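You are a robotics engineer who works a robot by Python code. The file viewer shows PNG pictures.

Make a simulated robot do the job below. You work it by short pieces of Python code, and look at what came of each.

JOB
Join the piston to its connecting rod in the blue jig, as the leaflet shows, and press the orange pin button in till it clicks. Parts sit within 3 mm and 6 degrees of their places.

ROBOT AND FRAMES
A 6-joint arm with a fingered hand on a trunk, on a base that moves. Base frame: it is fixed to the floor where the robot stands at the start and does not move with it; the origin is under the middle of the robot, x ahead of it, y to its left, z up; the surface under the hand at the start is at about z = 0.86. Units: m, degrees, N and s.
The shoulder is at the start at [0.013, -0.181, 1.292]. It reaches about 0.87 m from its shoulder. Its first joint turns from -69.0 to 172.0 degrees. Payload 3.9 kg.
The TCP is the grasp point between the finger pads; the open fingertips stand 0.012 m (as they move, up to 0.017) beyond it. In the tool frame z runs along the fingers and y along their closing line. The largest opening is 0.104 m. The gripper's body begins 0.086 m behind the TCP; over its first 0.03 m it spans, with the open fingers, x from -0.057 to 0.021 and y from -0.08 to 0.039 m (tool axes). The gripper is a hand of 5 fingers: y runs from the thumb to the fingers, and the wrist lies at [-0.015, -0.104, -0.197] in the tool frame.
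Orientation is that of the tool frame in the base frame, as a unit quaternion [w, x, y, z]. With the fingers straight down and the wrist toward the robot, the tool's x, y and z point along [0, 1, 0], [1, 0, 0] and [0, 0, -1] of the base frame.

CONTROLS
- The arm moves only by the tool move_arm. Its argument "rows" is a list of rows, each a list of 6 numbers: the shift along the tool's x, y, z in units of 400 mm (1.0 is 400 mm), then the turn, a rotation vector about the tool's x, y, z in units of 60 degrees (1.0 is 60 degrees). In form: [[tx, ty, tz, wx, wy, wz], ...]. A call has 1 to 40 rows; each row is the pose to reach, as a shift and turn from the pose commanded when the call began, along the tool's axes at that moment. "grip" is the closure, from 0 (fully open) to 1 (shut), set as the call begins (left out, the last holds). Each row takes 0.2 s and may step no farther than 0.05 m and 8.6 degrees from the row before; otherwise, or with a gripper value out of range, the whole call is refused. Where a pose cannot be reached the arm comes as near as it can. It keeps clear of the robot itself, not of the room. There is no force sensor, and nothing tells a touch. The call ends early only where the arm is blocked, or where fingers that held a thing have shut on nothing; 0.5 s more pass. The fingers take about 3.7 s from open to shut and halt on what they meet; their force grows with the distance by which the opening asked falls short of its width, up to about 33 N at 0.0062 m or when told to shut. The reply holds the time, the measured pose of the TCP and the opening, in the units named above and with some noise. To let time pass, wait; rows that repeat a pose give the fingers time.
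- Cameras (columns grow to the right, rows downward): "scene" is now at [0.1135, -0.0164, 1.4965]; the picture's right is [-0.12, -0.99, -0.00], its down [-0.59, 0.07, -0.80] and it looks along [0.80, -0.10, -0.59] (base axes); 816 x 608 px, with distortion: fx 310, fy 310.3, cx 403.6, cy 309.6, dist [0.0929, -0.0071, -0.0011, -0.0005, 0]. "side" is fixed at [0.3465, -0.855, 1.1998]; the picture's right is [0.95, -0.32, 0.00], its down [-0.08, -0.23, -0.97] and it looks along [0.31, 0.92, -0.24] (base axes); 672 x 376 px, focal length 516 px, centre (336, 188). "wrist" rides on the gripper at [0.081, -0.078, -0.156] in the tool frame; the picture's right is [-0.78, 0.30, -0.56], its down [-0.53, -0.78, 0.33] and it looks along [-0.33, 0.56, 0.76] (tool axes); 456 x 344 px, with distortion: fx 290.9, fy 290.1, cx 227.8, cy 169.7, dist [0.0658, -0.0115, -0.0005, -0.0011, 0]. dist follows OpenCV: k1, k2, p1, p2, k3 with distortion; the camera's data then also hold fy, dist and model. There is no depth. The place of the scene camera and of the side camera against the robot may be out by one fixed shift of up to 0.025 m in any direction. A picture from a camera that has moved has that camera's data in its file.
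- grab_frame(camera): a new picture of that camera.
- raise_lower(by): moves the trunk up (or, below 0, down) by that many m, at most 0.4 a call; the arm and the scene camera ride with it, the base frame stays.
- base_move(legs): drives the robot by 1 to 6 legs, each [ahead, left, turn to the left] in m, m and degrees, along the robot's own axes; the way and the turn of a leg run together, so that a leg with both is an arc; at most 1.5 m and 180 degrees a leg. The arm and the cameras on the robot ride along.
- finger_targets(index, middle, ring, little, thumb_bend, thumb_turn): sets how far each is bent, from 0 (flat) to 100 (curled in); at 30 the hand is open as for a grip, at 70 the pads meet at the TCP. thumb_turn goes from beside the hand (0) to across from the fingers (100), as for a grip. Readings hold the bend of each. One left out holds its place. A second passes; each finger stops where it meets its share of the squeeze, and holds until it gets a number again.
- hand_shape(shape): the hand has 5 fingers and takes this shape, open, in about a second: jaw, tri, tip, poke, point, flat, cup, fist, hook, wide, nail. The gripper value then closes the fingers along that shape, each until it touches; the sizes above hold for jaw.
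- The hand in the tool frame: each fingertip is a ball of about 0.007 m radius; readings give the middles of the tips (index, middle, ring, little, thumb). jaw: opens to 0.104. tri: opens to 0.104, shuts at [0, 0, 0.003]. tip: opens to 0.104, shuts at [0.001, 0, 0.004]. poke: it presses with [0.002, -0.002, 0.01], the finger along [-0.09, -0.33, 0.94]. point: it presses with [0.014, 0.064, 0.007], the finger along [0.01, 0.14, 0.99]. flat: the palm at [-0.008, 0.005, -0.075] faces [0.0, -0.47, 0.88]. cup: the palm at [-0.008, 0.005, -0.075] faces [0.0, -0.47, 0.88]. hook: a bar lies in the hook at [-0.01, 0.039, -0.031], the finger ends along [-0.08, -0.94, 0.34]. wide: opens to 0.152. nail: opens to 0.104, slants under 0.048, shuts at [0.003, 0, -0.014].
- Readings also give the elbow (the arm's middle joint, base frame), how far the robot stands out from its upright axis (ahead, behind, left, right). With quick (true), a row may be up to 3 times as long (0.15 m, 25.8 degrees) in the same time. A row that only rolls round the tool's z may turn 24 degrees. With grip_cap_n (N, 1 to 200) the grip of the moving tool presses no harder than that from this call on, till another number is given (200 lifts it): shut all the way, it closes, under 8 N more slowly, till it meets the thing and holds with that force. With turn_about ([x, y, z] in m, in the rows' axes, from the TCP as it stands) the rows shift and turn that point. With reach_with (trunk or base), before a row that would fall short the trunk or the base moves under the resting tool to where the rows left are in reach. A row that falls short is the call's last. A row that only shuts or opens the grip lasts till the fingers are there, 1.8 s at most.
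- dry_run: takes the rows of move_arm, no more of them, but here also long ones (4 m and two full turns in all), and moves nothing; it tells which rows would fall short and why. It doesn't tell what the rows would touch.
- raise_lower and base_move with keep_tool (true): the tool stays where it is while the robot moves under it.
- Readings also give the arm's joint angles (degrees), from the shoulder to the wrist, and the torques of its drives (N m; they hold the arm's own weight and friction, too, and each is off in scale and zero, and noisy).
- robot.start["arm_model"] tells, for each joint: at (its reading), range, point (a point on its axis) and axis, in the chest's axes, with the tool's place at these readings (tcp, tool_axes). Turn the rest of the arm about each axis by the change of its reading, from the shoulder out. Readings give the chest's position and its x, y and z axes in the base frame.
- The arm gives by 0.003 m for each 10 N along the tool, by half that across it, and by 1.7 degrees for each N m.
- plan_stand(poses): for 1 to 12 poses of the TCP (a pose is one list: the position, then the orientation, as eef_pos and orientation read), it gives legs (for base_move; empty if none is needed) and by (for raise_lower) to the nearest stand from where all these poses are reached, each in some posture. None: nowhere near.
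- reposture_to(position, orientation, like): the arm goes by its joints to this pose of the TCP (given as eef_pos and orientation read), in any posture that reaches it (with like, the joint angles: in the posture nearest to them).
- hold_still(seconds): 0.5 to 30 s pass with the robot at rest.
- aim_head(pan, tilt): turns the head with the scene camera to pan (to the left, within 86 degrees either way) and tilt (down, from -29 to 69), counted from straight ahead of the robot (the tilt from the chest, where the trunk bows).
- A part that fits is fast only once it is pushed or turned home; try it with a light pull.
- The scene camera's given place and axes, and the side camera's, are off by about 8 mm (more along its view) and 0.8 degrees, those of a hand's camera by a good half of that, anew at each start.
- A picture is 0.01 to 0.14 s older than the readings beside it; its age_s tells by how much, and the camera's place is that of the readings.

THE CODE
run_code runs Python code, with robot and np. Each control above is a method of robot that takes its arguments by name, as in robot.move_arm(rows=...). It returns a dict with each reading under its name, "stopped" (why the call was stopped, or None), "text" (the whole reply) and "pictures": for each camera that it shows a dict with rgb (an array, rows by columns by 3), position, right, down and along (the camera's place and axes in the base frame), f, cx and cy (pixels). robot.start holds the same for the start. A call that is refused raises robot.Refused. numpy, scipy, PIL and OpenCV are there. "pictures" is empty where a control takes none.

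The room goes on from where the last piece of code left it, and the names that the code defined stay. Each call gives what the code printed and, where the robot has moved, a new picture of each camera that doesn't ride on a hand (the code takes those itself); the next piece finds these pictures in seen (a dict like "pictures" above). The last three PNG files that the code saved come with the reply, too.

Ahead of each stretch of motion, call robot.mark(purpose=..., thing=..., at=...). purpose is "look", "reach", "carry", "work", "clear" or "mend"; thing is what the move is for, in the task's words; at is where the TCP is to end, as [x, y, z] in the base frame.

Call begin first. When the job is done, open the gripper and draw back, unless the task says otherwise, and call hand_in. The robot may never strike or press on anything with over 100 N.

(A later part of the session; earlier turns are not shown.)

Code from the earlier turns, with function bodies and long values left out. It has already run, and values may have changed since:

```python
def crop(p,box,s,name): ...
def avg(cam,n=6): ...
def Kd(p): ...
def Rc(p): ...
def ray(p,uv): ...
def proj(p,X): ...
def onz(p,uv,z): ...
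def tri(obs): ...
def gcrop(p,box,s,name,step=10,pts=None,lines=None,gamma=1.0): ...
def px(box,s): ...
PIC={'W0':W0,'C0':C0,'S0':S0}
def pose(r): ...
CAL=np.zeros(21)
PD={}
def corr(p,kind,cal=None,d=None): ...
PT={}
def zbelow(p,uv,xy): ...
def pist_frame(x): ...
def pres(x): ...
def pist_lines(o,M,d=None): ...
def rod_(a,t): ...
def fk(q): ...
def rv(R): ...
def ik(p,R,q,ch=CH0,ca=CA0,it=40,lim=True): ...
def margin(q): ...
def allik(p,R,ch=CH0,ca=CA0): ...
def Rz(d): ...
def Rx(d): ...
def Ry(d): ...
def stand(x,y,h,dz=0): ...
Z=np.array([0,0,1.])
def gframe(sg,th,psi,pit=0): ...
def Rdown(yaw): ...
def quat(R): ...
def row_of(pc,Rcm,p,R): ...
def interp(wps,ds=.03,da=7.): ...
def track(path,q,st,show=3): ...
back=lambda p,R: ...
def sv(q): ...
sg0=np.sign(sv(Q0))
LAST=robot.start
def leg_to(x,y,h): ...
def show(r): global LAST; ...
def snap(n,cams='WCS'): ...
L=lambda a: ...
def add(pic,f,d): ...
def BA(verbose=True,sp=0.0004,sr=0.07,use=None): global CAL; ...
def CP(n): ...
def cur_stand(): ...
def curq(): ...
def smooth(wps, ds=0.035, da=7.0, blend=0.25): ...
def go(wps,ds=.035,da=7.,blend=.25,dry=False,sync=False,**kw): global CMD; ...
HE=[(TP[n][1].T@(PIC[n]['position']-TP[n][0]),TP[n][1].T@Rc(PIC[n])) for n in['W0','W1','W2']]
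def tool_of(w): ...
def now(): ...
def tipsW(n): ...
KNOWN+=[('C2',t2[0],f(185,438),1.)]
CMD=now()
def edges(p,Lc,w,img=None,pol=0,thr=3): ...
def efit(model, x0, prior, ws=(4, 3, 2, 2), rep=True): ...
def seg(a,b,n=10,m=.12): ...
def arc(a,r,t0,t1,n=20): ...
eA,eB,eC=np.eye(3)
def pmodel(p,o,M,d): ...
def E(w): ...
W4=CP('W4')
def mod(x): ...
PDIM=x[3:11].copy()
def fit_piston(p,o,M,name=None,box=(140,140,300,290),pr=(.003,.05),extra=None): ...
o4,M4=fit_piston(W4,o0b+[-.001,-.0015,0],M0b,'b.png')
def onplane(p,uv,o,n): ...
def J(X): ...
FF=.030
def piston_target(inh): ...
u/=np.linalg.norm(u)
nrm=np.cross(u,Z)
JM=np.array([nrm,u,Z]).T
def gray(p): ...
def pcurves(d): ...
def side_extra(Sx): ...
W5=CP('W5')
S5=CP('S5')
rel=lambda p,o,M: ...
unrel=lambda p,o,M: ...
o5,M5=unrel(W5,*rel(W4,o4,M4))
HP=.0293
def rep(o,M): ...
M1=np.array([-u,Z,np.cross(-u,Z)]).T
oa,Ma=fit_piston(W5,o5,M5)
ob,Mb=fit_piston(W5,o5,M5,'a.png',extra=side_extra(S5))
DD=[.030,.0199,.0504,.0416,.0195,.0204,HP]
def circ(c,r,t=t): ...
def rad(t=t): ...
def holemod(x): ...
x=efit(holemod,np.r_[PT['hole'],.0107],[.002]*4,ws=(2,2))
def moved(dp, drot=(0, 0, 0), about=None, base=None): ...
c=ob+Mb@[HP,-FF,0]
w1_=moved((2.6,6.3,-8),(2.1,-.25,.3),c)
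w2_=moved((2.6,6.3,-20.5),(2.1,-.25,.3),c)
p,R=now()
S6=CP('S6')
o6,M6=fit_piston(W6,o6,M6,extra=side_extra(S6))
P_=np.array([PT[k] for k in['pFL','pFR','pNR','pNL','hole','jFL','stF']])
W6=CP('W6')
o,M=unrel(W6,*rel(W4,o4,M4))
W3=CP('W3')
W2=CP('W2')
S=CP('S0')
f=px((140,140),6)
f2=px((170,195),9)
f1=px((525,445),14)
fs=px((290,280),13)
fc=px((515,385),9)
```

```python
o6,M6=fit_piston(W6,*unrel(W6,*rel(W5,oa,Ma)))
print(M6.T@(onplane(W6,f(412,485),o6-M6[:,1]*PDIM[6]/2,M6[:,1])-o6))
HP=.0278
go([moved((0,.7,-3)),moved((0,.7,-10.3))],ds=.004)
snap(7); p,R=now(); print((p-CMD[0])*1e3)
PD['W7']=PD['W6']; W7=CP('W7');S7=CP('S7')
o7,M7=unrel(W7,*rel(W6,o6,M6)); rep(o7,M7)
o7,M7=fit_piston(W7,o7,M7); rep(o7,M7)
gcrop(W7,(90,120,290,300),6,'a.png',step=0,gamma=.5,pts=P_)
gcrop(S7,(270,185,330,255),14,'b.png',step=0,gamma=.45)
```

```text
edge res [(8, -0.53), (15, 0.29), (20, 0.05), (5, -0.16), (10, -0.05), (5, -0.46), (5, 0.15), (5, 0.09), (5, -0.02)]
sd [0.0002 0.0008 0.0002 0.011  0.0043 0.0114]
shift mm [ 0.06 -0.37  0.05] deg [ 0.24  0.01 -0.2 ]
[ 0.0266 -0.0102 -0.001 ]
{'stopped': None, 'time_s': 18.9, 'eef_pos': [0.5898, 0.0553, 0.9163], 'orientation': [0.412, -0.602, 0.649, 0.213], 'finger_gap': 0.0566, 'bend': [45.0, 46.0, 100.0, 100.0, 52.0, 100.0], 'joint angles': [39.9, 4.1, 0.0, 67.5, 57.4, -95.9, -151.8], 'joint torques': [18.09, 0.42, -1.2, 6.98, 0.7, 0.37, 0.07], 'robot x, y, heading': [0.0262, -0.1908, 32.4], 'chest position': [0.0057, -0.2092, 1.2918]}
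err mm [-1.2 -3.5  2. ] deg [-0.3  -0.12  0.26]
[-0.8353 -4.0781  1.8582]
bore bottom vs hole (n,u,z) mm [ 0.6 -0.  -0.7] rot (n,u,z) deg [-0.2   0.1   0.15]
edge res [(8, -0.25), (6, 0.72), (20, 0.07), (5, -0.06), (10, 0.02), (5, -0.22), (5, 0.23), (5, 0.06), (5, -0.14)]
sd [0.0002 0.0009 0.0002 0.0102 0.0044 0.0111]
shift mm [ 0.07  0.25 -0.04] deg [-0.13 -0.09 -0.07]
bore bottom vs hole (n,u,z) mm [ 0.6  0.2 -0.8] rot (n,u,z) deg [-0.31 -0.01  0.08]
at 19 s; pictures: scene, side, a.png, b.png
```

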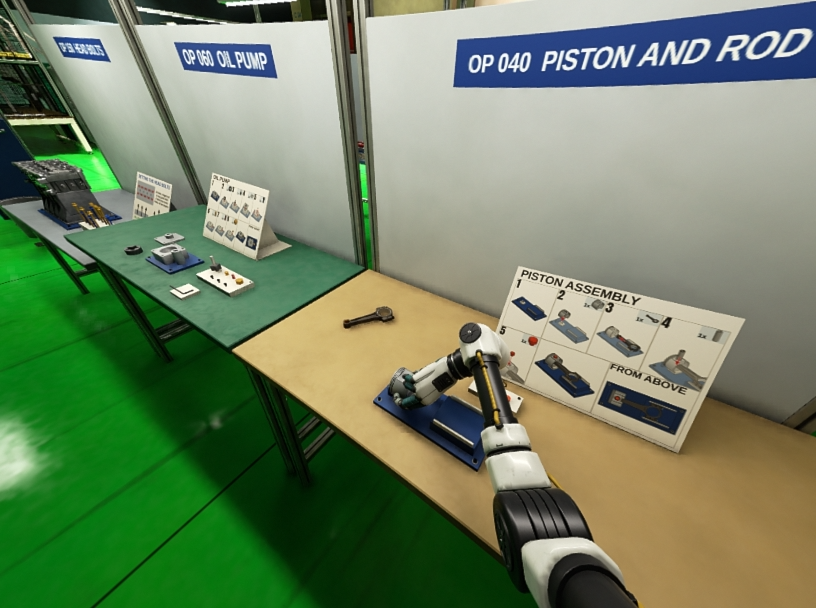

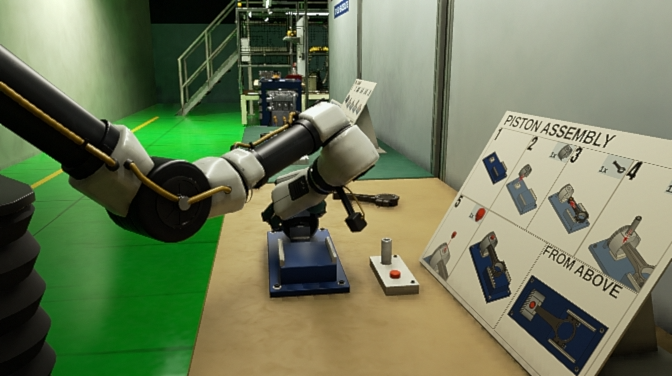

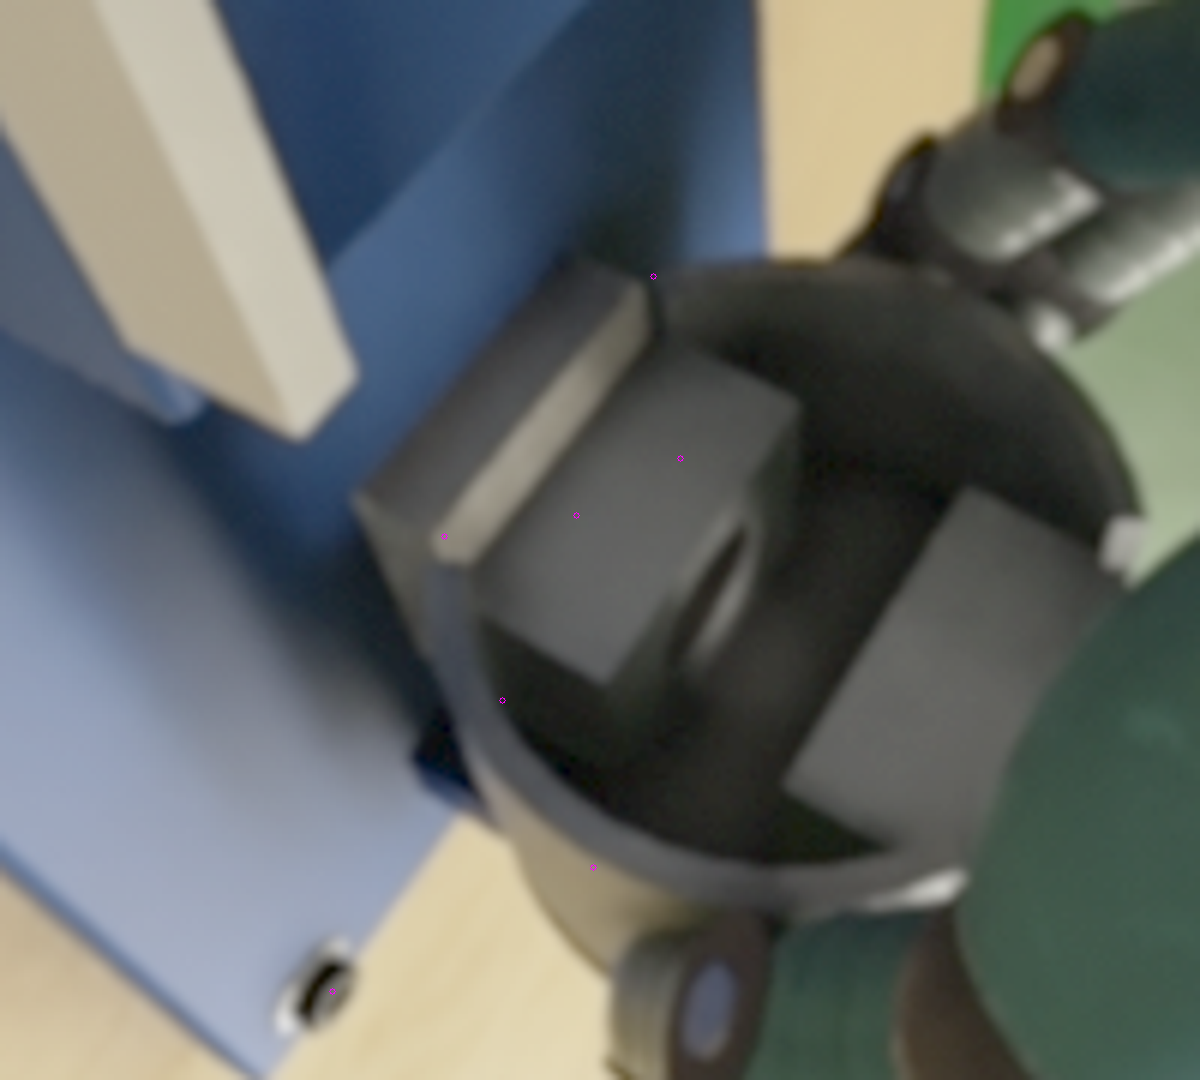

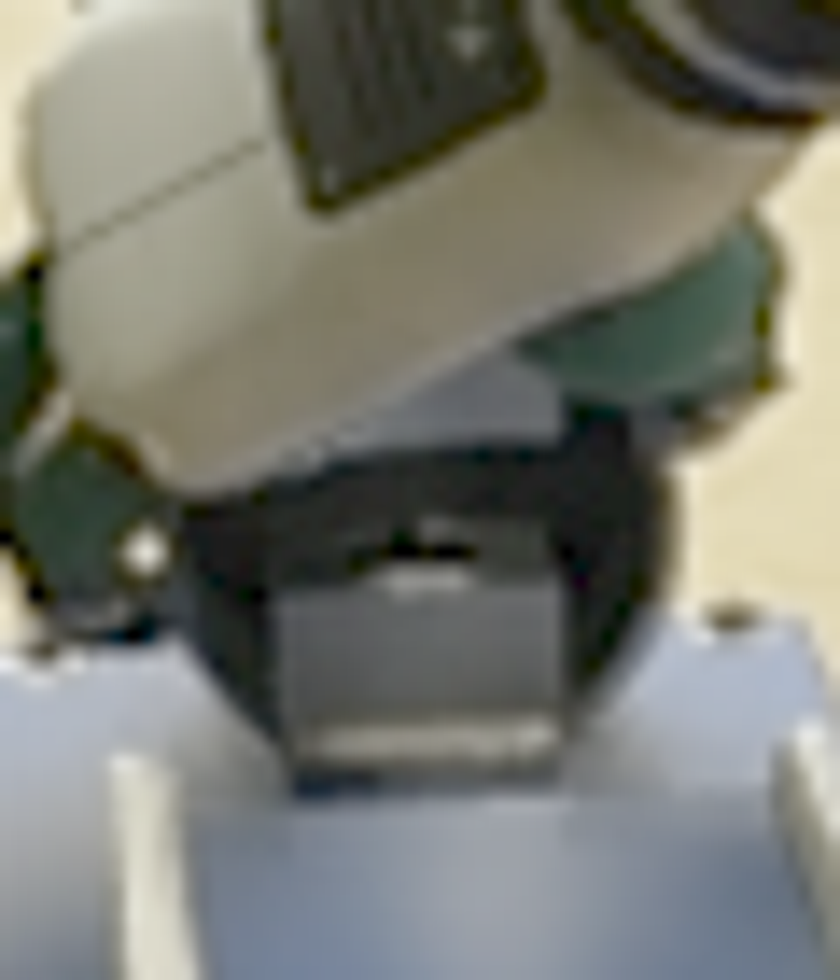

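```python
rs,rb=PT['rodS'].copy(),PT['rodB'].copy(); rd=rb-rs; rd[2]=0; rd/=np.linalg.norm(rd)
yawrod=np.degrees(np.arctan2(-rd[1],-rd[0]))-90; yawj=np.degrees(np.arctan2(u[1],u[0]))-90; print(yawrod,yawj)
prod=rs+rd*.08; prod[2]=.873
HOLE=PT['hole'].copy()
res=[]
for dist in(0.06,.08,.1,.12,.14):
  for lat in(.1,.14,.18,.22,.26,.3):
    for h in(-10,0,10,20,32):
      xy=nrm*dist+u*lat; st=stand(xy[0],xy[1],h,0)
      for yp in(0,20,40):
        keys=[(prod,yawrod),(prod+Z*.1,yawrod),(HOLE-u*.14+Z*.09,yawj),(HOLE-u*.14+Z*.03,yawj),(HOLE-u*.08+Z*.03,yawj),(PT['pin']+Z*.07,yp),(PT['btn'],yp),(HOLE+Z*.13,yp),(HOLE+Z*.06,yp)]
        q=np.array([55,0,40,0,-60,0.]);m=99;s=9;ok=True;qs=[]
        for p,y in keys:
            q,e=ik(p,Rdown(y),q,*st,it=25); m=min(m,margin(q));s=min(s,sv(q)*sg0);qs.append(q.round(0))
            if e>1e-3: ok=False;break
        if ok: res.append((round(float(m),1),round(float(s),3),dist,lat,h,yp,qs[0],qs[3],qs[7]))
res.sort(key=lambda r:-min(r[0]/10,r[1]/.04))
for r in res[:25]:print(r)
```

```text
47.92187404820805 -10.770421726697265
(3.8, 0.008, 0.12, 0.3, 0, 0, array([ 63., -17.,  17.,  16., -51., -42.]), array([-11.,  36., 125.,  18., -75.,  31.]), array([  15.,   -6.,  131.,   -6., -108.,   -4.]))
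(3.8, 0.008, 0.12, 0.3, 0, 20, array([ 63., -17.,  17.,  16., -51., -42.]), array([-11.,  36., 125.,  18., -75.,  31.]), array([  14.,    8.,  133.,   20., -109.,   -6.]))
(3.8, 0.008, 0.12, 0.3, 0, 40, array([ 63., -17.,  17.,  16., -51., -42.]), array([-11.,  36., 125.,  18., -75.,  31.]), array([  14.,   21.,  131.,   44., -105.,  -12.]))
(2.0, 0.018, 0.14, 0.3, 0, 0, array([ 51., -19.,  39.,  10., -61., -39.]), array([-16.,  39., 129.,  17., -73.,  35.]), array([  12.,   -9.,  135.,   -8., -109.,   -6.]))
(2.0, 0.018, 0.14, 0.3, 0, 20, array([ 51., -19.,  39.,  10., -61., -39.]), array([-16.,  39., 129.,  17., -73.,  35.]), array([  11.,    7.,  137.,   20., -110.,   -6.]))
(2.0, 0.018, 0.14, 0.3, 0, 40, array([ 51., -19.,  39.,  10., -61., -39.]), array([-16.,  39., 129.,  17., -73.,  35.]), array([  11.,   23.,  135.,   45., -104.,  -10.]))
(1.3, 0.021, 0.14, 0.22, 10, 0, array([ 54., -16.,  34.,   8., -55., -30.]), array([-20.,  30., 135.,   5., -80.,  40.]), array([  11.,  -19.,  135.,  -24., -106.,   -8.]))
(1.3, 0.021, 0.14, 0.22, 10, 20, array([ 54., -16.,  34.,   8., -55., -30.]), array([-20.,  30., 135.,   5., -80.,  40.]), array([  11.,   -5.,  139.,    1., -112.,  -10.]))
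(1.3, 0.021, 0.14, 0.22, 10, 40, array([ 54., -16.,  34.,   8., -55., -30.]), array([-20.,  30., 135.,   5., -80.,  40.]), array([   9.,   13.,  139.,   31., -110.,   -8.]))
at 19 s; pictures: none, as the robot has not moved
```

```python
def score(keys,st,q):
    m=99;s=9;qs=[]
    for p,y in keys:
        q,e=ik(p,Rdown(y),q,*st,it=30); m=min(m,margin(q));s=min(s,sv(q)*sg0);qs.append(q.round(0))
        if e>1e-3: return None
    return round(float(m),1),round(float(s),3),qs
A=[];B=[]
for dist in(-.03,0,.03,0.06,.09,.12):
  for lat in(0,.05,.1,.15,.2,.25,.3):
    for h in(-10,5,20,32,45):
      xy=nrm*dist+u*lat; st=stand(xy[0],xy[1],h,0)
      a=score([(prod,yawrod),(prod+Z*.12,yawrod)],st,np.array([50,0,50,0,-60,-10.]))
      if a:A.append((a[0],a[1],dist,lat,h,a[2][0]))
      for yp in(20,):
        b=score([(HOLE-u*.14+Z*.08,yawj),(HOLE-u*.14+Z*.03,yawj),(HOLE-u*.08+Z*.03,yawj),(PT['pin']+Z*.07,yp),(PT['btn'],yp),(HOLE+Z*.13,yp),(HOLE+Z*.06,yp)],st,np.array([15,10,110,0,-90,0.]))
        if b:B.append((b[0],b[1],dist,lat,h,yp,b[2][1],b[2][4],b[2][5],a and a[:2]))
A.sort(key=lambda r:-min(r[0]/10,r[1]/.04));B.sort(key=lambda r:-min(r[0]/10,r[1]/.04))
for r in A[:14]:print(r)
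for r in B[:14]:print(r)
print([r for r in B if r[-1]])
```

```text
(30.6, 0.114, 0.12, 0.2, 45, array([ 27.,  22.,  76.,  25., -67.,  -9.]))
(28.0, 0.111, 0.12, 0.25, 32, array([ 34.,  10.,  71.,  21., -69., -20.]))
(26.4, 0.12, 0.12, 0.3, 32, array([ 28.,  17.,  79.,  27., -71., -19.]))
(29.1, 0.103, 0.09, 0.3, 32, array([ 33.,  18.,  70.,  29., -69., -23.]))
(33.9, 0.1, 0.09, 0.25, 45, array([ 24.,  30.,  76.,  34., -65., -11.]))
(32.6, 0.1, 0.12, 0.15, 45, array([ 36.,  16.,  65.,  20., -64., -11.]))
(32.2, 0.099, 0.12, 0.25, 45, array([ 19.,  29.,  85.,  32., -67.,  -6.]))
(24.5, 0.101, 0.12, 0.3, 20, array([ 39.,   2.,  64.,  19., -70., -30.]))
(33.3, 0.097, 0.09, 0.2, 45, array([ 33.,  23.,  67.,  28., -65., -13.]))
(28.2, 0.094, 0.12, 0.2, 32, array([ 41.,   5.,  60.,  16., -65., -20.]))
(31.5, 0.09, 0.09, 0.25, 32, array([ 40.,  12.,  61.,  23., -66., -24.]))
(35.7, 0.089, 0.06, 0.25, 45, array([ 30.,  30.,  67.,  36., -63., -16.]))
(38.8, 0.085, 0.06, 0.3, 45, array([ 22.,  37.,  74.,  43., -62., -14.]))
(32.3, 0.081, 0.06, 0.3, 32, array([ 40.,  18.,  58.,  31., -66., -28.]))
(19.1, 0.092, -0.03, 0, 32, 20, array([ 10.,  18., 105.,  -7., -87.,  43.]), array([ 20.,  40.,  75.,  36., -61.,   3.]), array([ 32.,   6., 100.,  -1., -95.,  10.]), None)
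(18.8, 0.082, -0.03, 0.1, 20, 20, array([ 11.,  18., 105.,  -1., -84.,  32.]), array([ 32.,  33.,  64.,  38., -63., -16.]), array([ 31.,   4., 103.,   4., -96.,   1.]), None)
(18.7, 0.087, -0.03, 0.05, 20, 20, array([ 17.,   8., 100., -10., -84.,  29.]), array([ 34.,  27.,  64.,  31., -64., -13.]), array([ 35.,  -4.,  96.,  -4., -93.,  -0.]), None)
(18.3, 0.072, -0.03, 0.05, 32, 20, array([  2.,  30., 111.,   3., -85.,  50.]), array([ 13.,  47.,  77.,  44., -57.,   3.]), array([ 26.,  15., 108.,   8., -97.,  13.]), None)
(17.9, 0.073, -0.03, 0.15, 20, 20, array([  5.,  29., 108.,   8., -81.,  38.]), array([ 30.,  39.,  62.,  45., -61., -19.]), array([ 27.,  13., 108.,  13., -97.,   4.]), None)
(16.7, 0.092, 0, 0, 32, 20, array([  7.,  16., 111., -10., -89.,  43.]), array([ 12.,  42.,  85.,  35., -61.,  10.]), array([ 29.,   3., 105.,  -5., -97.,   9.]), None)
(16.0, 0.092, 0, 0.1, 20, 20, array([  7.,  16., 111.,  -3., -86.,  33.]), array([ 23.,  36.,  76.,  39., -64.,  -9.]), array([ 28.,   1., 109.,   1., -99.,   0.]), None)
(15.6, 0.064, 0, 0.2, 5, 20, array([ 14.,  12., 104.,   2., -82.,  17.]), array([ 44.,  24.,  52.,  37., -65., -33.]), array([ 31.,  -4., 105.,   5., -99., -12.]), None)
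(15.3, 0.104, 0, 0.05, 20, 20, array([ 12.,   6., 106., -13., -86.,  29.]), array([ 27.,  29.,  75.,  31., -66.,  -8.]), array([ 32.,  -8., 102.,  -8., -96.,  -2.]), None)
(15.3, 0.064, 0, 0.05, 32, 20, array([ -2.,  28., 116.,   0., -88.,  51.]), array([  4.,  51.,  86.,  44., -55.,  11.]), array([  23.,   12.,  113.,    4., -100.,   13.]), None)
(15.0, 0.068, 0, 0.15, 20, 20, array([  0.,  30., 114.,   7., -82.,  40.]), array([ 20.,  42.,  74.,  47., -61., -12.]), array([  23.,   11.,  115.,   11., -100.,    5.]), None)
(14.8, 0.086, 0.03, 0, 32, 20, array([  3.,  12., 115., -13., -91.,  42.]), array([  5.,  44.,  93.,  34., -61.,  16.]), array([ 26.,  -2., 110.,  -9., -99.,   8.]), None)
(15.7, 0.058, 0.03, 0.3, 5, 20, array([  0.,  37., 111.,  22., -73.,  29.]), array([ 39.,  36.,  53.,  50., -66., -40.]), array([ 21.,  20., 118.,  28., -99.,  -1.]), None)
(13.6, 0.081, 0.06, 0, 32, 20, array([  0.,   7., 120., -18., -92.,  40.]), array([ -2.,  46., 100.,  33., -60.,  22.]), array([  24.,   -7.,  115.,  -14., -101.,    5.]), None)
[]
at 19 s; pictures: none, as the robot has not moved
```

```python
xyR=nrm*.09+u*.22; b=LAST['robot x, y, heading']
pre=prod+Z*.14-np.array([xyR[0]-b[0],xyR[1]-b[1],0])
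wps=[(CMD[0]+Z*.075-u*.012,CMD[1]),(pre,Rdown(yawrod))]
if go(wps,dry=True):
    robot.mark(purpose='clear',thing='piston',at=L(wps[0][0]))
    r=robot.move_arm(rows=[[0]*6],grip=.13); show(r); print(r['fingertips'])
    snap(8); PD['W8']=np.zeros(6); W8=CP('W8')
    o8,M8=fit_piston(W8,*unrel(W8,*rel(W7,o7,M7))); rep(o8,M8)
    gcrop(W8,(90,100,320,344),4,'a.png',step=0,gamma=.5,pts=P_)
    gcrop(CP('S8'),(255,175,335,255),12,'b.png',step=0,gamma=.45)
```

```text
0 [0.591 0.056 0.931] [  41.    4.   68.   58.  -96. -150.] dq 1.0  elb [ 0.35 -0.23  1.06] wr [ 0.63 -0.11  1.08]
3 [0.598 0.039 0.991] [  40.    7.   80.   62.  -99. -134.] dq 6.0  elb [ 0.35 -0.25  1.06] wr [ 0.63 -0.13  1.14]
6 [0.619 0.02  0.994] [  37.   10.   85.   61.  -91. -114.] dq 7.0  elb [ 0.35 -0.27  1.05] wr [ 0.63 -0.15  1.14]
9 [0.64  0.    0.998] [ 36.  11.  87.  56. -85. -94.] dq 7.0  elb [ 0.35 -0.28  1.04] wr [ 0.62 -0.17  1.15]
12 [ 0.662 -0.019  1.002] [ 36.  11.  88.  48. -82. -74.] dq 7.0  elb [ 0.35 -0.28  1.05] wr [ 0.62 -0.17  1.16]
15 [ 0.683 -0.038  1.005] [ 38.  11.  86.  38. -81. -55.] dq 6.0  elb [ 0.35 -0.27  1.05] wr [ 0.63 -0.17  1.17]
18 [ 0.705 -0.058  1.009] [ 43.  10.  81.  29. -81. -37.] dq 6.0  elb [ 0.37 -0.26  1.07] wr [ 0.64 -0.17  1.19]
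21 [ 0.726 -0.077  1.012] [ 48.  10.  72.  20. -83. -20.] dq 6.0  elb [ 0.39 -0.25  1.1 ] wr [ 0.67 -0.17  1.21]
22 [ 0.73  -0.08   1.013] [ 50.  10.  70.  19. -84. -17.] dq 3.0  elb [ 0.39 -0.25  1.1 ] wr [ 0.67 -0.17  1.21]
23 every row is in reach
fingertips at the last pose, as now bent (base frame): [[0.749, -0.048, 1.011], [0.76, -0.06, 1.012], [0.744, -0.103, 1.081], [0.752, -0.112, 1.086], [0.702, -0.113, 1.012]]
{'stopped': None, 'time_s': 20.3, 'eef_pos': [0.5894, 0.0545, 0.9169], 'orientation': [0.413, -0.602, 0.649, 0.213], 'finger_gap': 0.0928, 'bend': [36.0, 35.0, 96.0, 96.0, 33.0, 98.0], 'joint angles': [39.9, 4.1, 0.0, 67.3, 57.4, -95.8, -152.0], 'joint torques': [18.03, 1.1, -0.47, 6.53, 0.48, 0.24, 0.06], 'robot x, y, heading': [0.0262, -0.1907, 32.4], 'chest position': [0.0055, -0.2092, 1.2918]}
[[0.0088, 0.0519, 0.0033], [-0.0083, 0.052, 0.0039], [-0.0249, -0.0059, -0.0577], [-0.0355, -0.008, -0.0622], [0.0007, -0.0539, 0.0034]]
edge res [(8, -0.34), (14, 0.32), (20, 0.05), (5, -0.04), (10, -0.06), (5, -0.43), (5, 0.16), (5, 0.11), (5, -0.11)]
sd [0.0002 0.0008 0.0002 0.0102 0.0044 0.0112]
shift mm [-0.01 -0.76  0.83] deg [ 1.   -0.07 -0.14]
bore bottom vs hole (n,u,z) mm [ 0.2  0.4 -0.2] rot (n,u,z) deg [ 0.65  0.16 -0.04]
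at 20 s; pictures: scene, side, a.png, b.png
```

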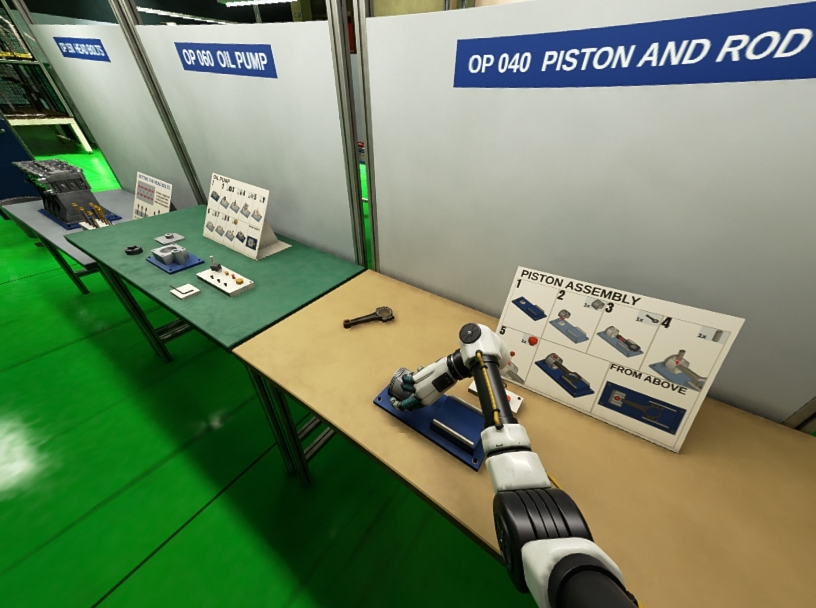

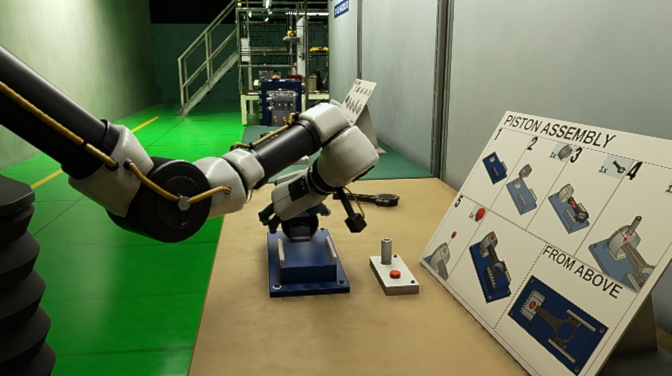

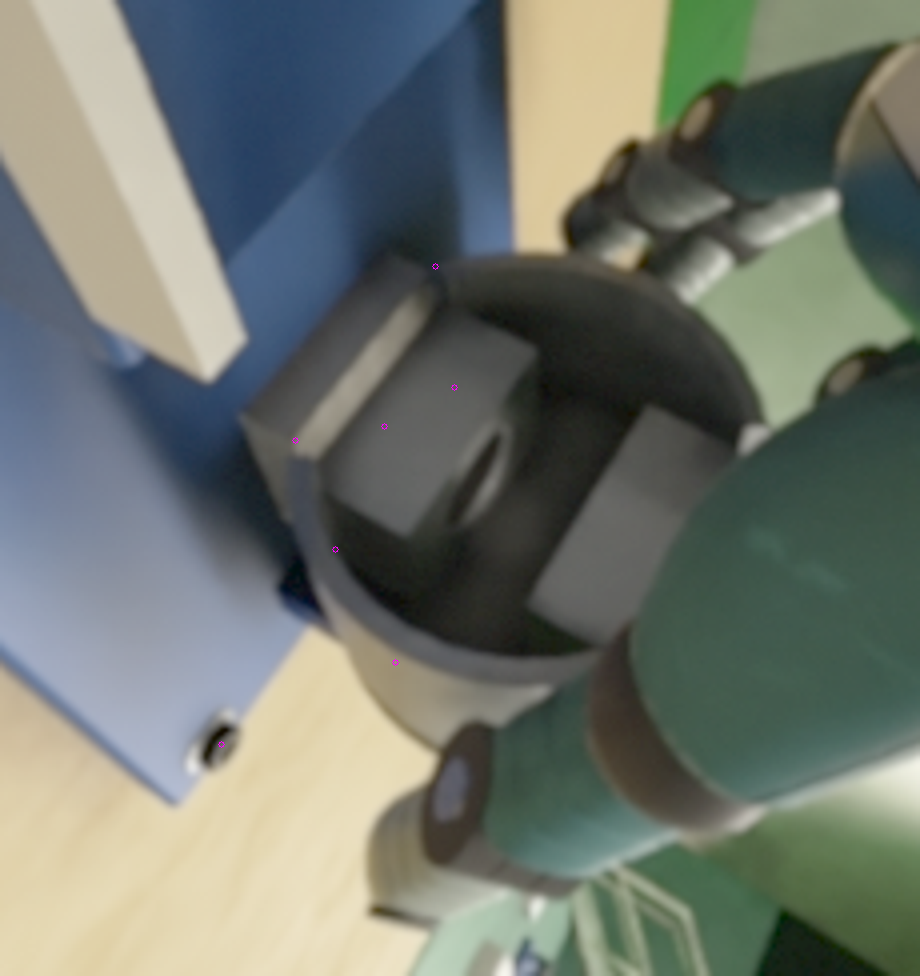

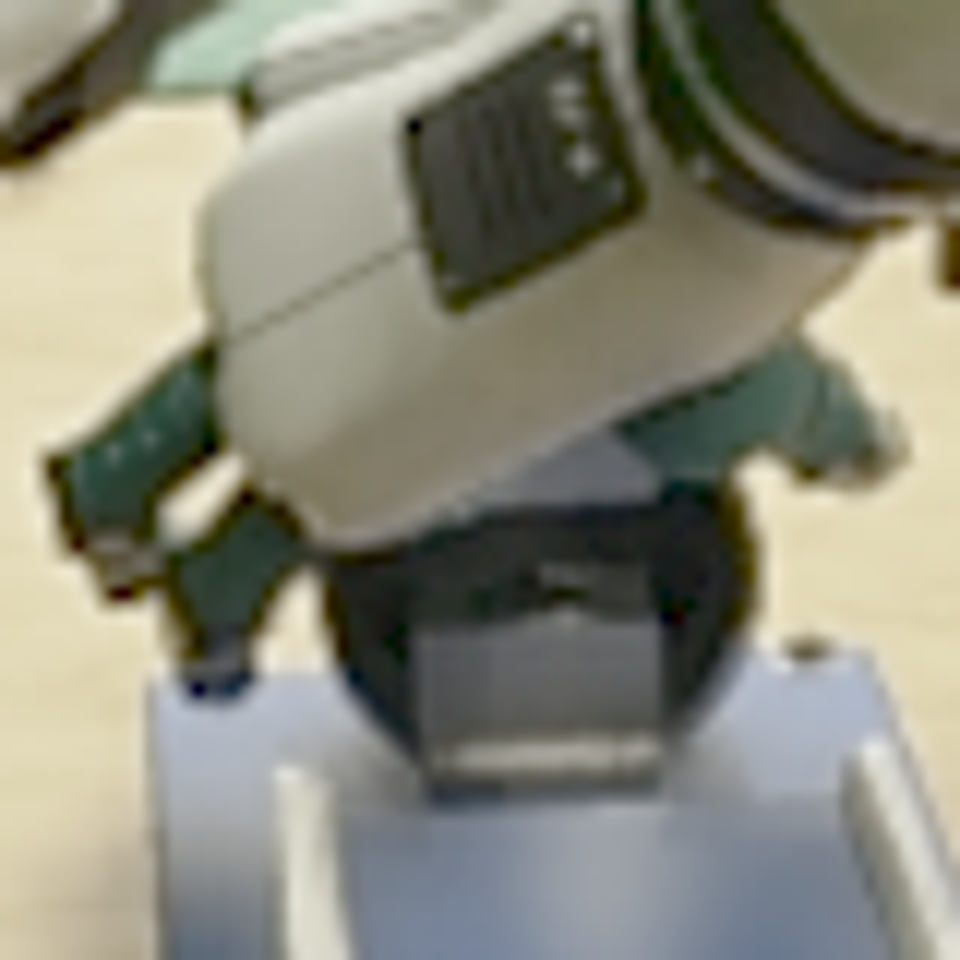

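```python
r=go(wps,da=8)
if not r['stopped']:
    snap(9)
    robot.mark(purpose='reach',thing='connecting rod',at=L(prod))
    show(robot.base_move(legs=[leg_to(xyR[0],xyR[1],32.4)]))
    snap(10); CMD=now(); print(CMD)
    gcrop(CP('W10'),(0,0,456,344),3,'a.png',step=0,gamma=.7,pts=np.array(list(PT.values())))
    gcrop(CP('W9'),(0,0,456,344),2,'b.png',step=0,gamma=.7,pts=np.array(list(PT.values())))
    gcrop(CP('S10'),(255,180,355,300),9,'c.png',step=0,gamma=.6)
```

```text
{'stopped': None, 'time_s': 24.8, 'eef_pos': [0.7278, -0.0839, 1.0169], 'orientation': [0.0, 0.359, 0.933, 0.001], 'finger_gap': 0.0911, 'bend': [36.0, 35.0, 95.0, 96.0, 35.0, 98.0], 'joint angles': [48.6, 10.5, 0.0, 72.8, 19.6, -85.4, -16.4], 'joint torques': [20.08, 2.89, -0.55, 6.9, -0.45, 0.64, 0.03], 'robot x, y, heading': [0.0262, -0.1908, 32.4], 'chest position': [0.0066, -0.2091, 1.292]}
err mm [-1.9 -3.7  3.9] deg [ 0.11 -0.04 -0.01]
{'stopped': None, 'time_s': 28.2, 'eef_pos': [0.8336, 0.3116, 1.0169], 'orientation': [0.0, 0.357, 0.934, 0.001], 'finger_gap': 0.0911, 'bend': [36.0, 35.0, 95.0, 96.0, 35.0, 98.0], 'joint angles': [48.6, 10.6, 0.0, 72.8, 19.6, -85.4, -16.5], 'joint torques': [18.75, 3.4, -0.92, 6.62, -0.26, 0.67, 0.11], 'robot x, y, heading': [0.1313, 0.2066, 32.8], 'chest position': [0.1133, 0.1852, 1.2912]}
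(array([0.8335, 0.3118, 1.0172]), array([[-0.7446,  0.6675,  0.0016],
       [ 0.6675,  0.7446,  0.0026],
       [ 0.0005,  0.003 , -1.    ]]))
Traceback (most recent call last):
  File "code32", line 8, in <module>
    gcrop(CP('W10'),(0,0,456,344),3,'a.png',step=0,gamma=.7,pts=np.array(list(PT.values())))
    ~~~~~^^^^^^^^^^^^^^^^^^^^^^^^^^^^^^^^^^^^^^^^^^^^^^^^^^^^^^^^^^^^^^^^^^^^^^^^^^^^^^^^^^^
  File "code3", line 38, in gcrop
    for q in proj(p,pts): cv2.circle(im,f(*q),3,(255,0,255),1)
                          ~~~~~~~~~~^^^^^^^^^^^^^^^^^^^^^^^^^^
cv2.error: OpenCV(4.12.0) :-1: error: (-5:Bad argument) in function 'circle'
> Overload resolution failed:
>  - Can't parse 'center'. Sequence item with index 0 has a wrong type
>  - Can't parse 'center'. Sequence item with index 0 has a wrong type
at 28 s; pictures: scene, side
```

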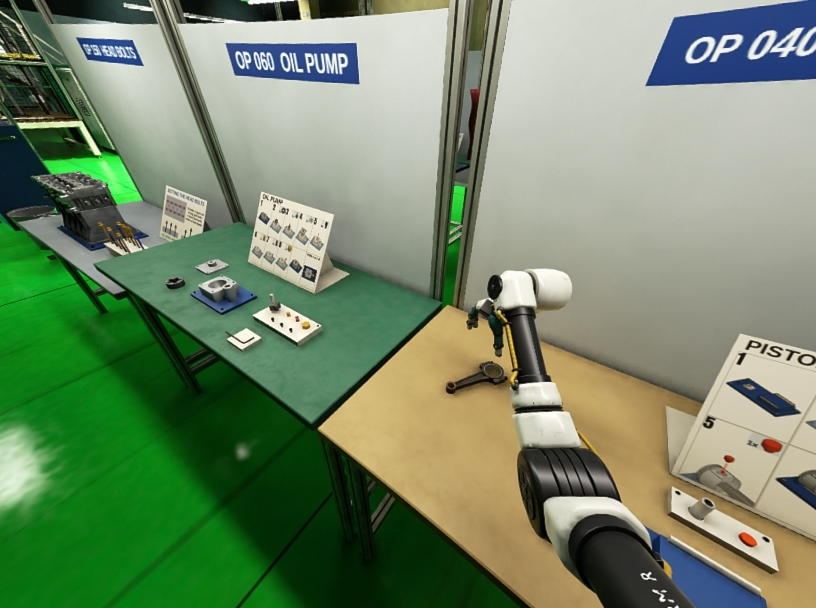

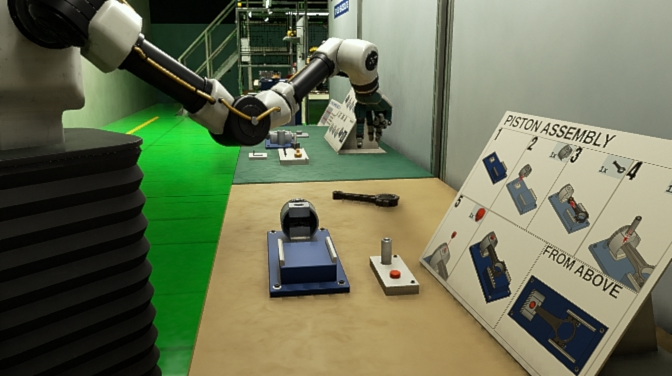

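```python
def vis(p,X):
    X=np.array(X);c=(X-p['position'])@Rc(p); return X[(c[:,2]>0)&(np.hypot(c[:,0],c[:,1])<1.6*c[:,2])]
ALL=lambda p:vis(p,list(PT.values()))
W10=CP('W10');W9=CP('W9')
gcrop(W10,(0,0,456,344),3,'a.png',step=0,gamma=.7,pts=ALL(W10))
gcrop(W9,(0,0,456,344),2,'b.png',step=0,gamma=.7,pts=ALL(W9))
gcrop(CP('C9'),(365,350,455,430),12,'c.png',step=0,gamma=.7,pts=ALL(CP('C9')))
```

```text
at 28 s; pictures: a.png, b.png, c.png
```

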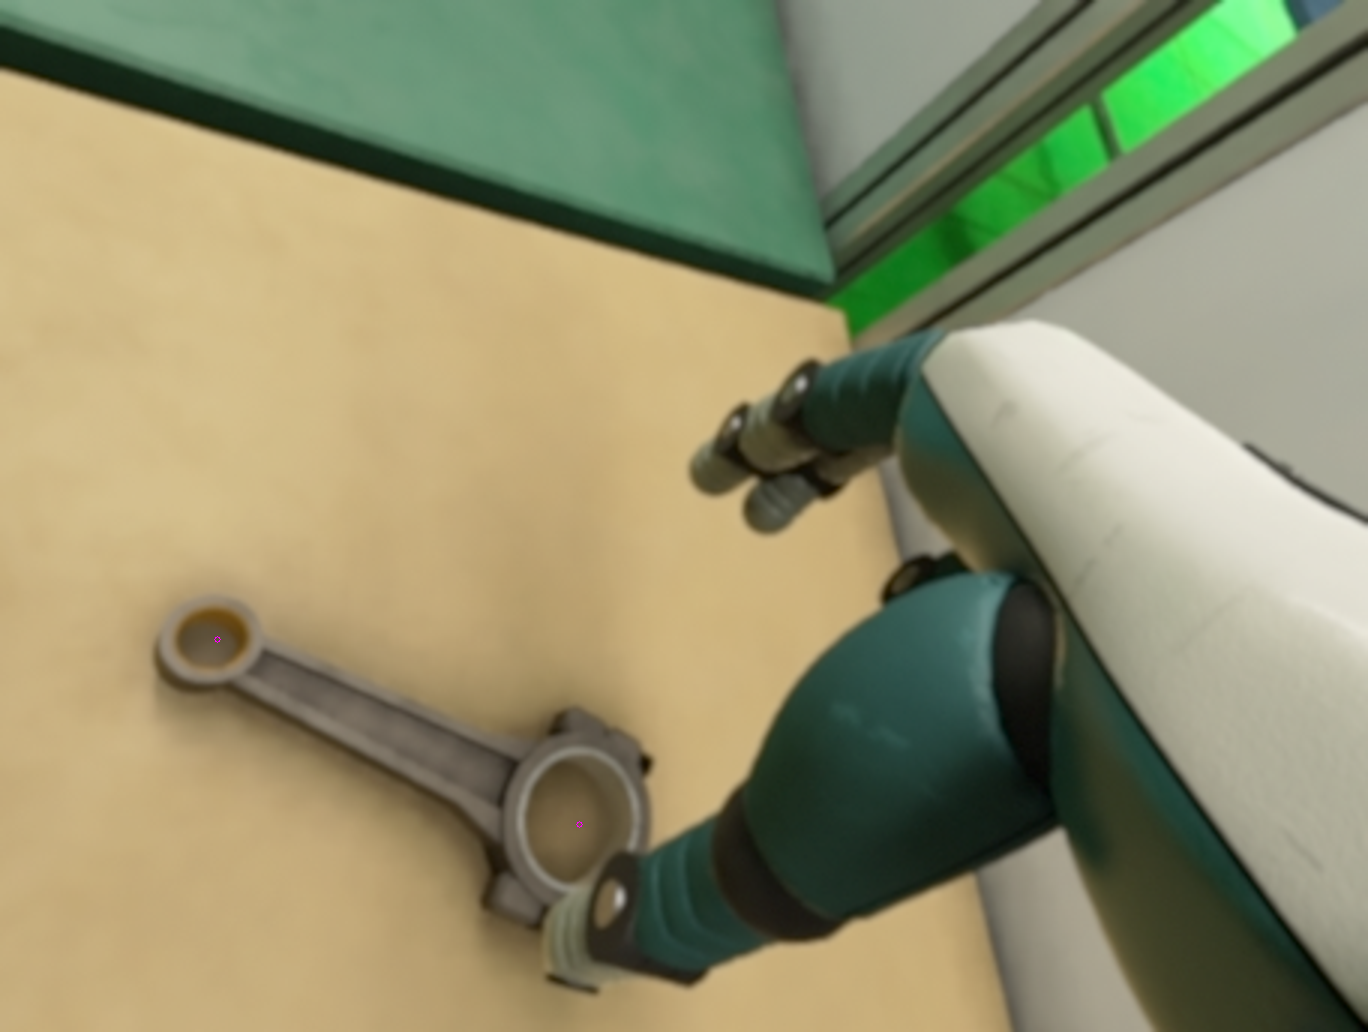

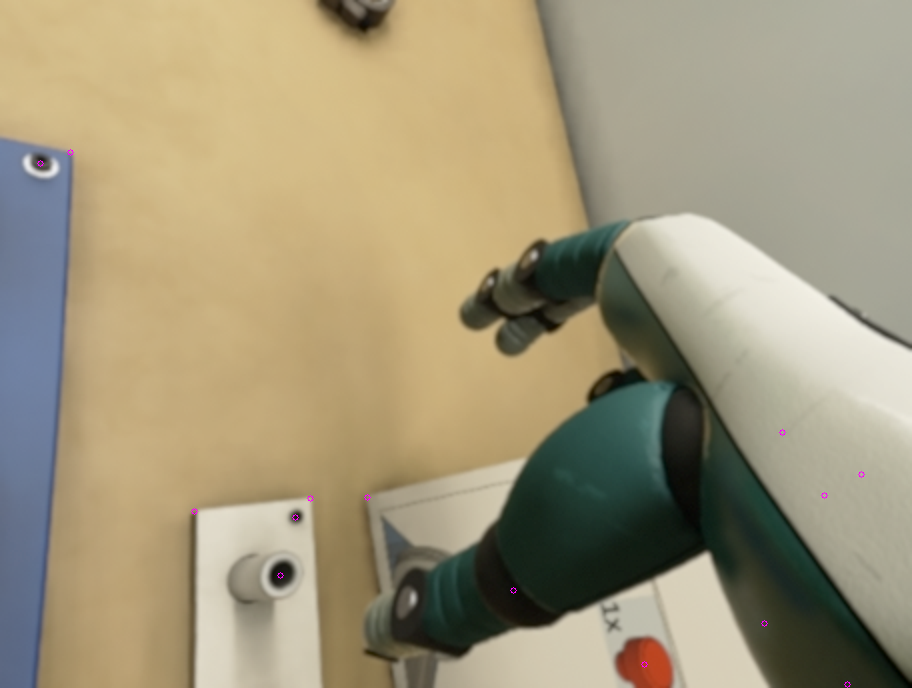

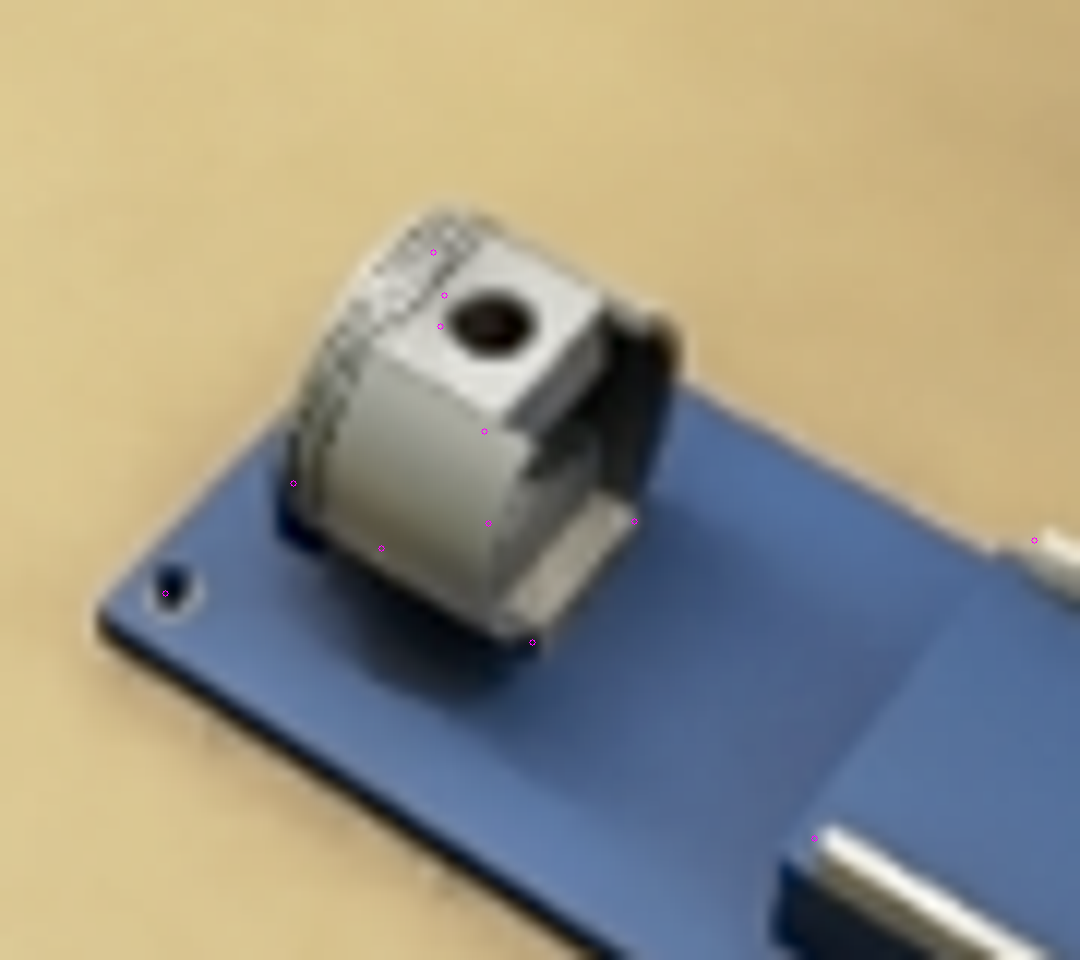

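```python
f3=px((0,0),3)
add('W10',f3,dict(rodS=(212,637),rodB=(581,820)))
add('W9',px((0,0),2),dict(jFL=(41,161),tA=(296,517),pin=(282,574),tNL=(195,511),tFL=(312,497)))
t10=tipsW(10); KNOWN+=[('W10',t10[0],f3(713,470),1.),('W10',t10[1],f3(768,508),1.)]
BA(False,sp=.0006,sr=.1); print(PT['rodS'],PT['rodB'],PT['hole'],PT['pin'],CAL[:6]*1e3,PD['W10']*1e3)
W10=CP('W10'); print(proj(W10,t10[:2]),f3(713,470),f3(768,508))
rs,rb=PT['rodS'].copy(),PT['rodB'].copy(); rd=rb-rs; rd[2]=0; LR=np.linalg.norm(rd); rd/=LR; rn=np.cross(Z,rd)
yawrod=np.degrees(np.arctan2(-rd[1],-rd[0]))-90; print(LR,yawrod)
for q in[(265,643),(480,730),(525,742),(235,688),(450,803),(490,842),(212,594),(212,682),(160,645),(175,640),(249,632),(573,709),(490,893),(535,922),(640,750)]:
    X=onz(W10,f3(*q),.877)-rs; print(q,round(X@rd*1e3,1),round(X@rn*1e3,1))
prod=rs+rd*.083; prod[2]=.8755
robot.mark(purpose='reach',thing='connecting rod',at=L(prod))
r=go([(prod+Z*.025,Rdown(yawrod))],ds=.02,grip=.58); print(r['fingertips'])
snap(11); p,R=now(); print((p-CMD[0])*1e3)
W11=CP('W11'); gcrop(W11,(40,100,340,344),4,'a.png',step=0,gamma=.7,pts=np.r_[ALL(W11),tipsW(11)])
gcrop(CP('S11'),(322,160,410,220),13,'b.png',step=0,gamma=.5,pts=tipsW(11))
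```

```text
[0.7727 0.3642 0.8788] [0.8722 0.2767 0.8796] [0.5925 0.0627 0.8817] [ 0.6986 -0.1096  0.9174] [-2.0932  2.752   2.7165  5.6788  2.7107 -7.4054] [ 0.153   0.073  -0.0872  0.0707 -0.0291 -0.1895]
[[238.1421 155.7744]
 [254.8432 168.5421]] (237.16666666666666, 156.16666666666666) (255.5, 168.83333333333334)
0.1324531384883001 48.67886403933443
(265, 643) 13.1 5.7
(480, 730) 86.5 12.1
(525, 742) 103.2 15.6
(235, 688) 13.2 -9.7
(450, 803) 87.8 -12.9
(490, 842) 105.8 -18.3
(212, 594) -7.2 11.7
(212, 682) 7.0 -10.9
(160, 645) -10.1 -7.8
(175, 640) -7.8 -4.8
(249, 632) 7.5 6.5
(573, 709) 115.3 34.5
(490, 893) 112.7 -31.8
(535, 922) 131.1 -34.0
(640, 750) 146.9 33.3
{'stopped': None, 'time_s': 30.0, 'eef_pos': [0.8351, 0.307, 0.8994], 'orientation': [-0.001, 0.353, 0.936, 0.001], 'finger_gap': 0.0434, 'bend': [53.0, 54.0, 95.0, 96.0, 53.0, 100.0], 'joint angles': [43.1, 10.2, 0.0, 60.8, 21.2, -68.9, -22.2], 'joint torques': [18.94, 3.16, -0.89, 6.91, -0.37, 0.84, 0.08], 'robot x, y, heading': [0.1313, 0.2065, 32.7], 'chest position': [0.1134, 0.1852, 1.2912]}
err mm [ 0.  -2.4 -1.1] deg [ 0.15  0.07 -0.01]
[[0.0087, 0.0302, 0.0043], [-0.0092, 0.0279, 0.0047], [-0.0254, -0.0078, -0.055], [-0.0355, -0.008, -0.0622], [0.0002, -0.0288, 0.0033]]
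[ 0.792  -0.3111  0.3119]
at 30 s; pictures: scene, side, a.png, b.png
```

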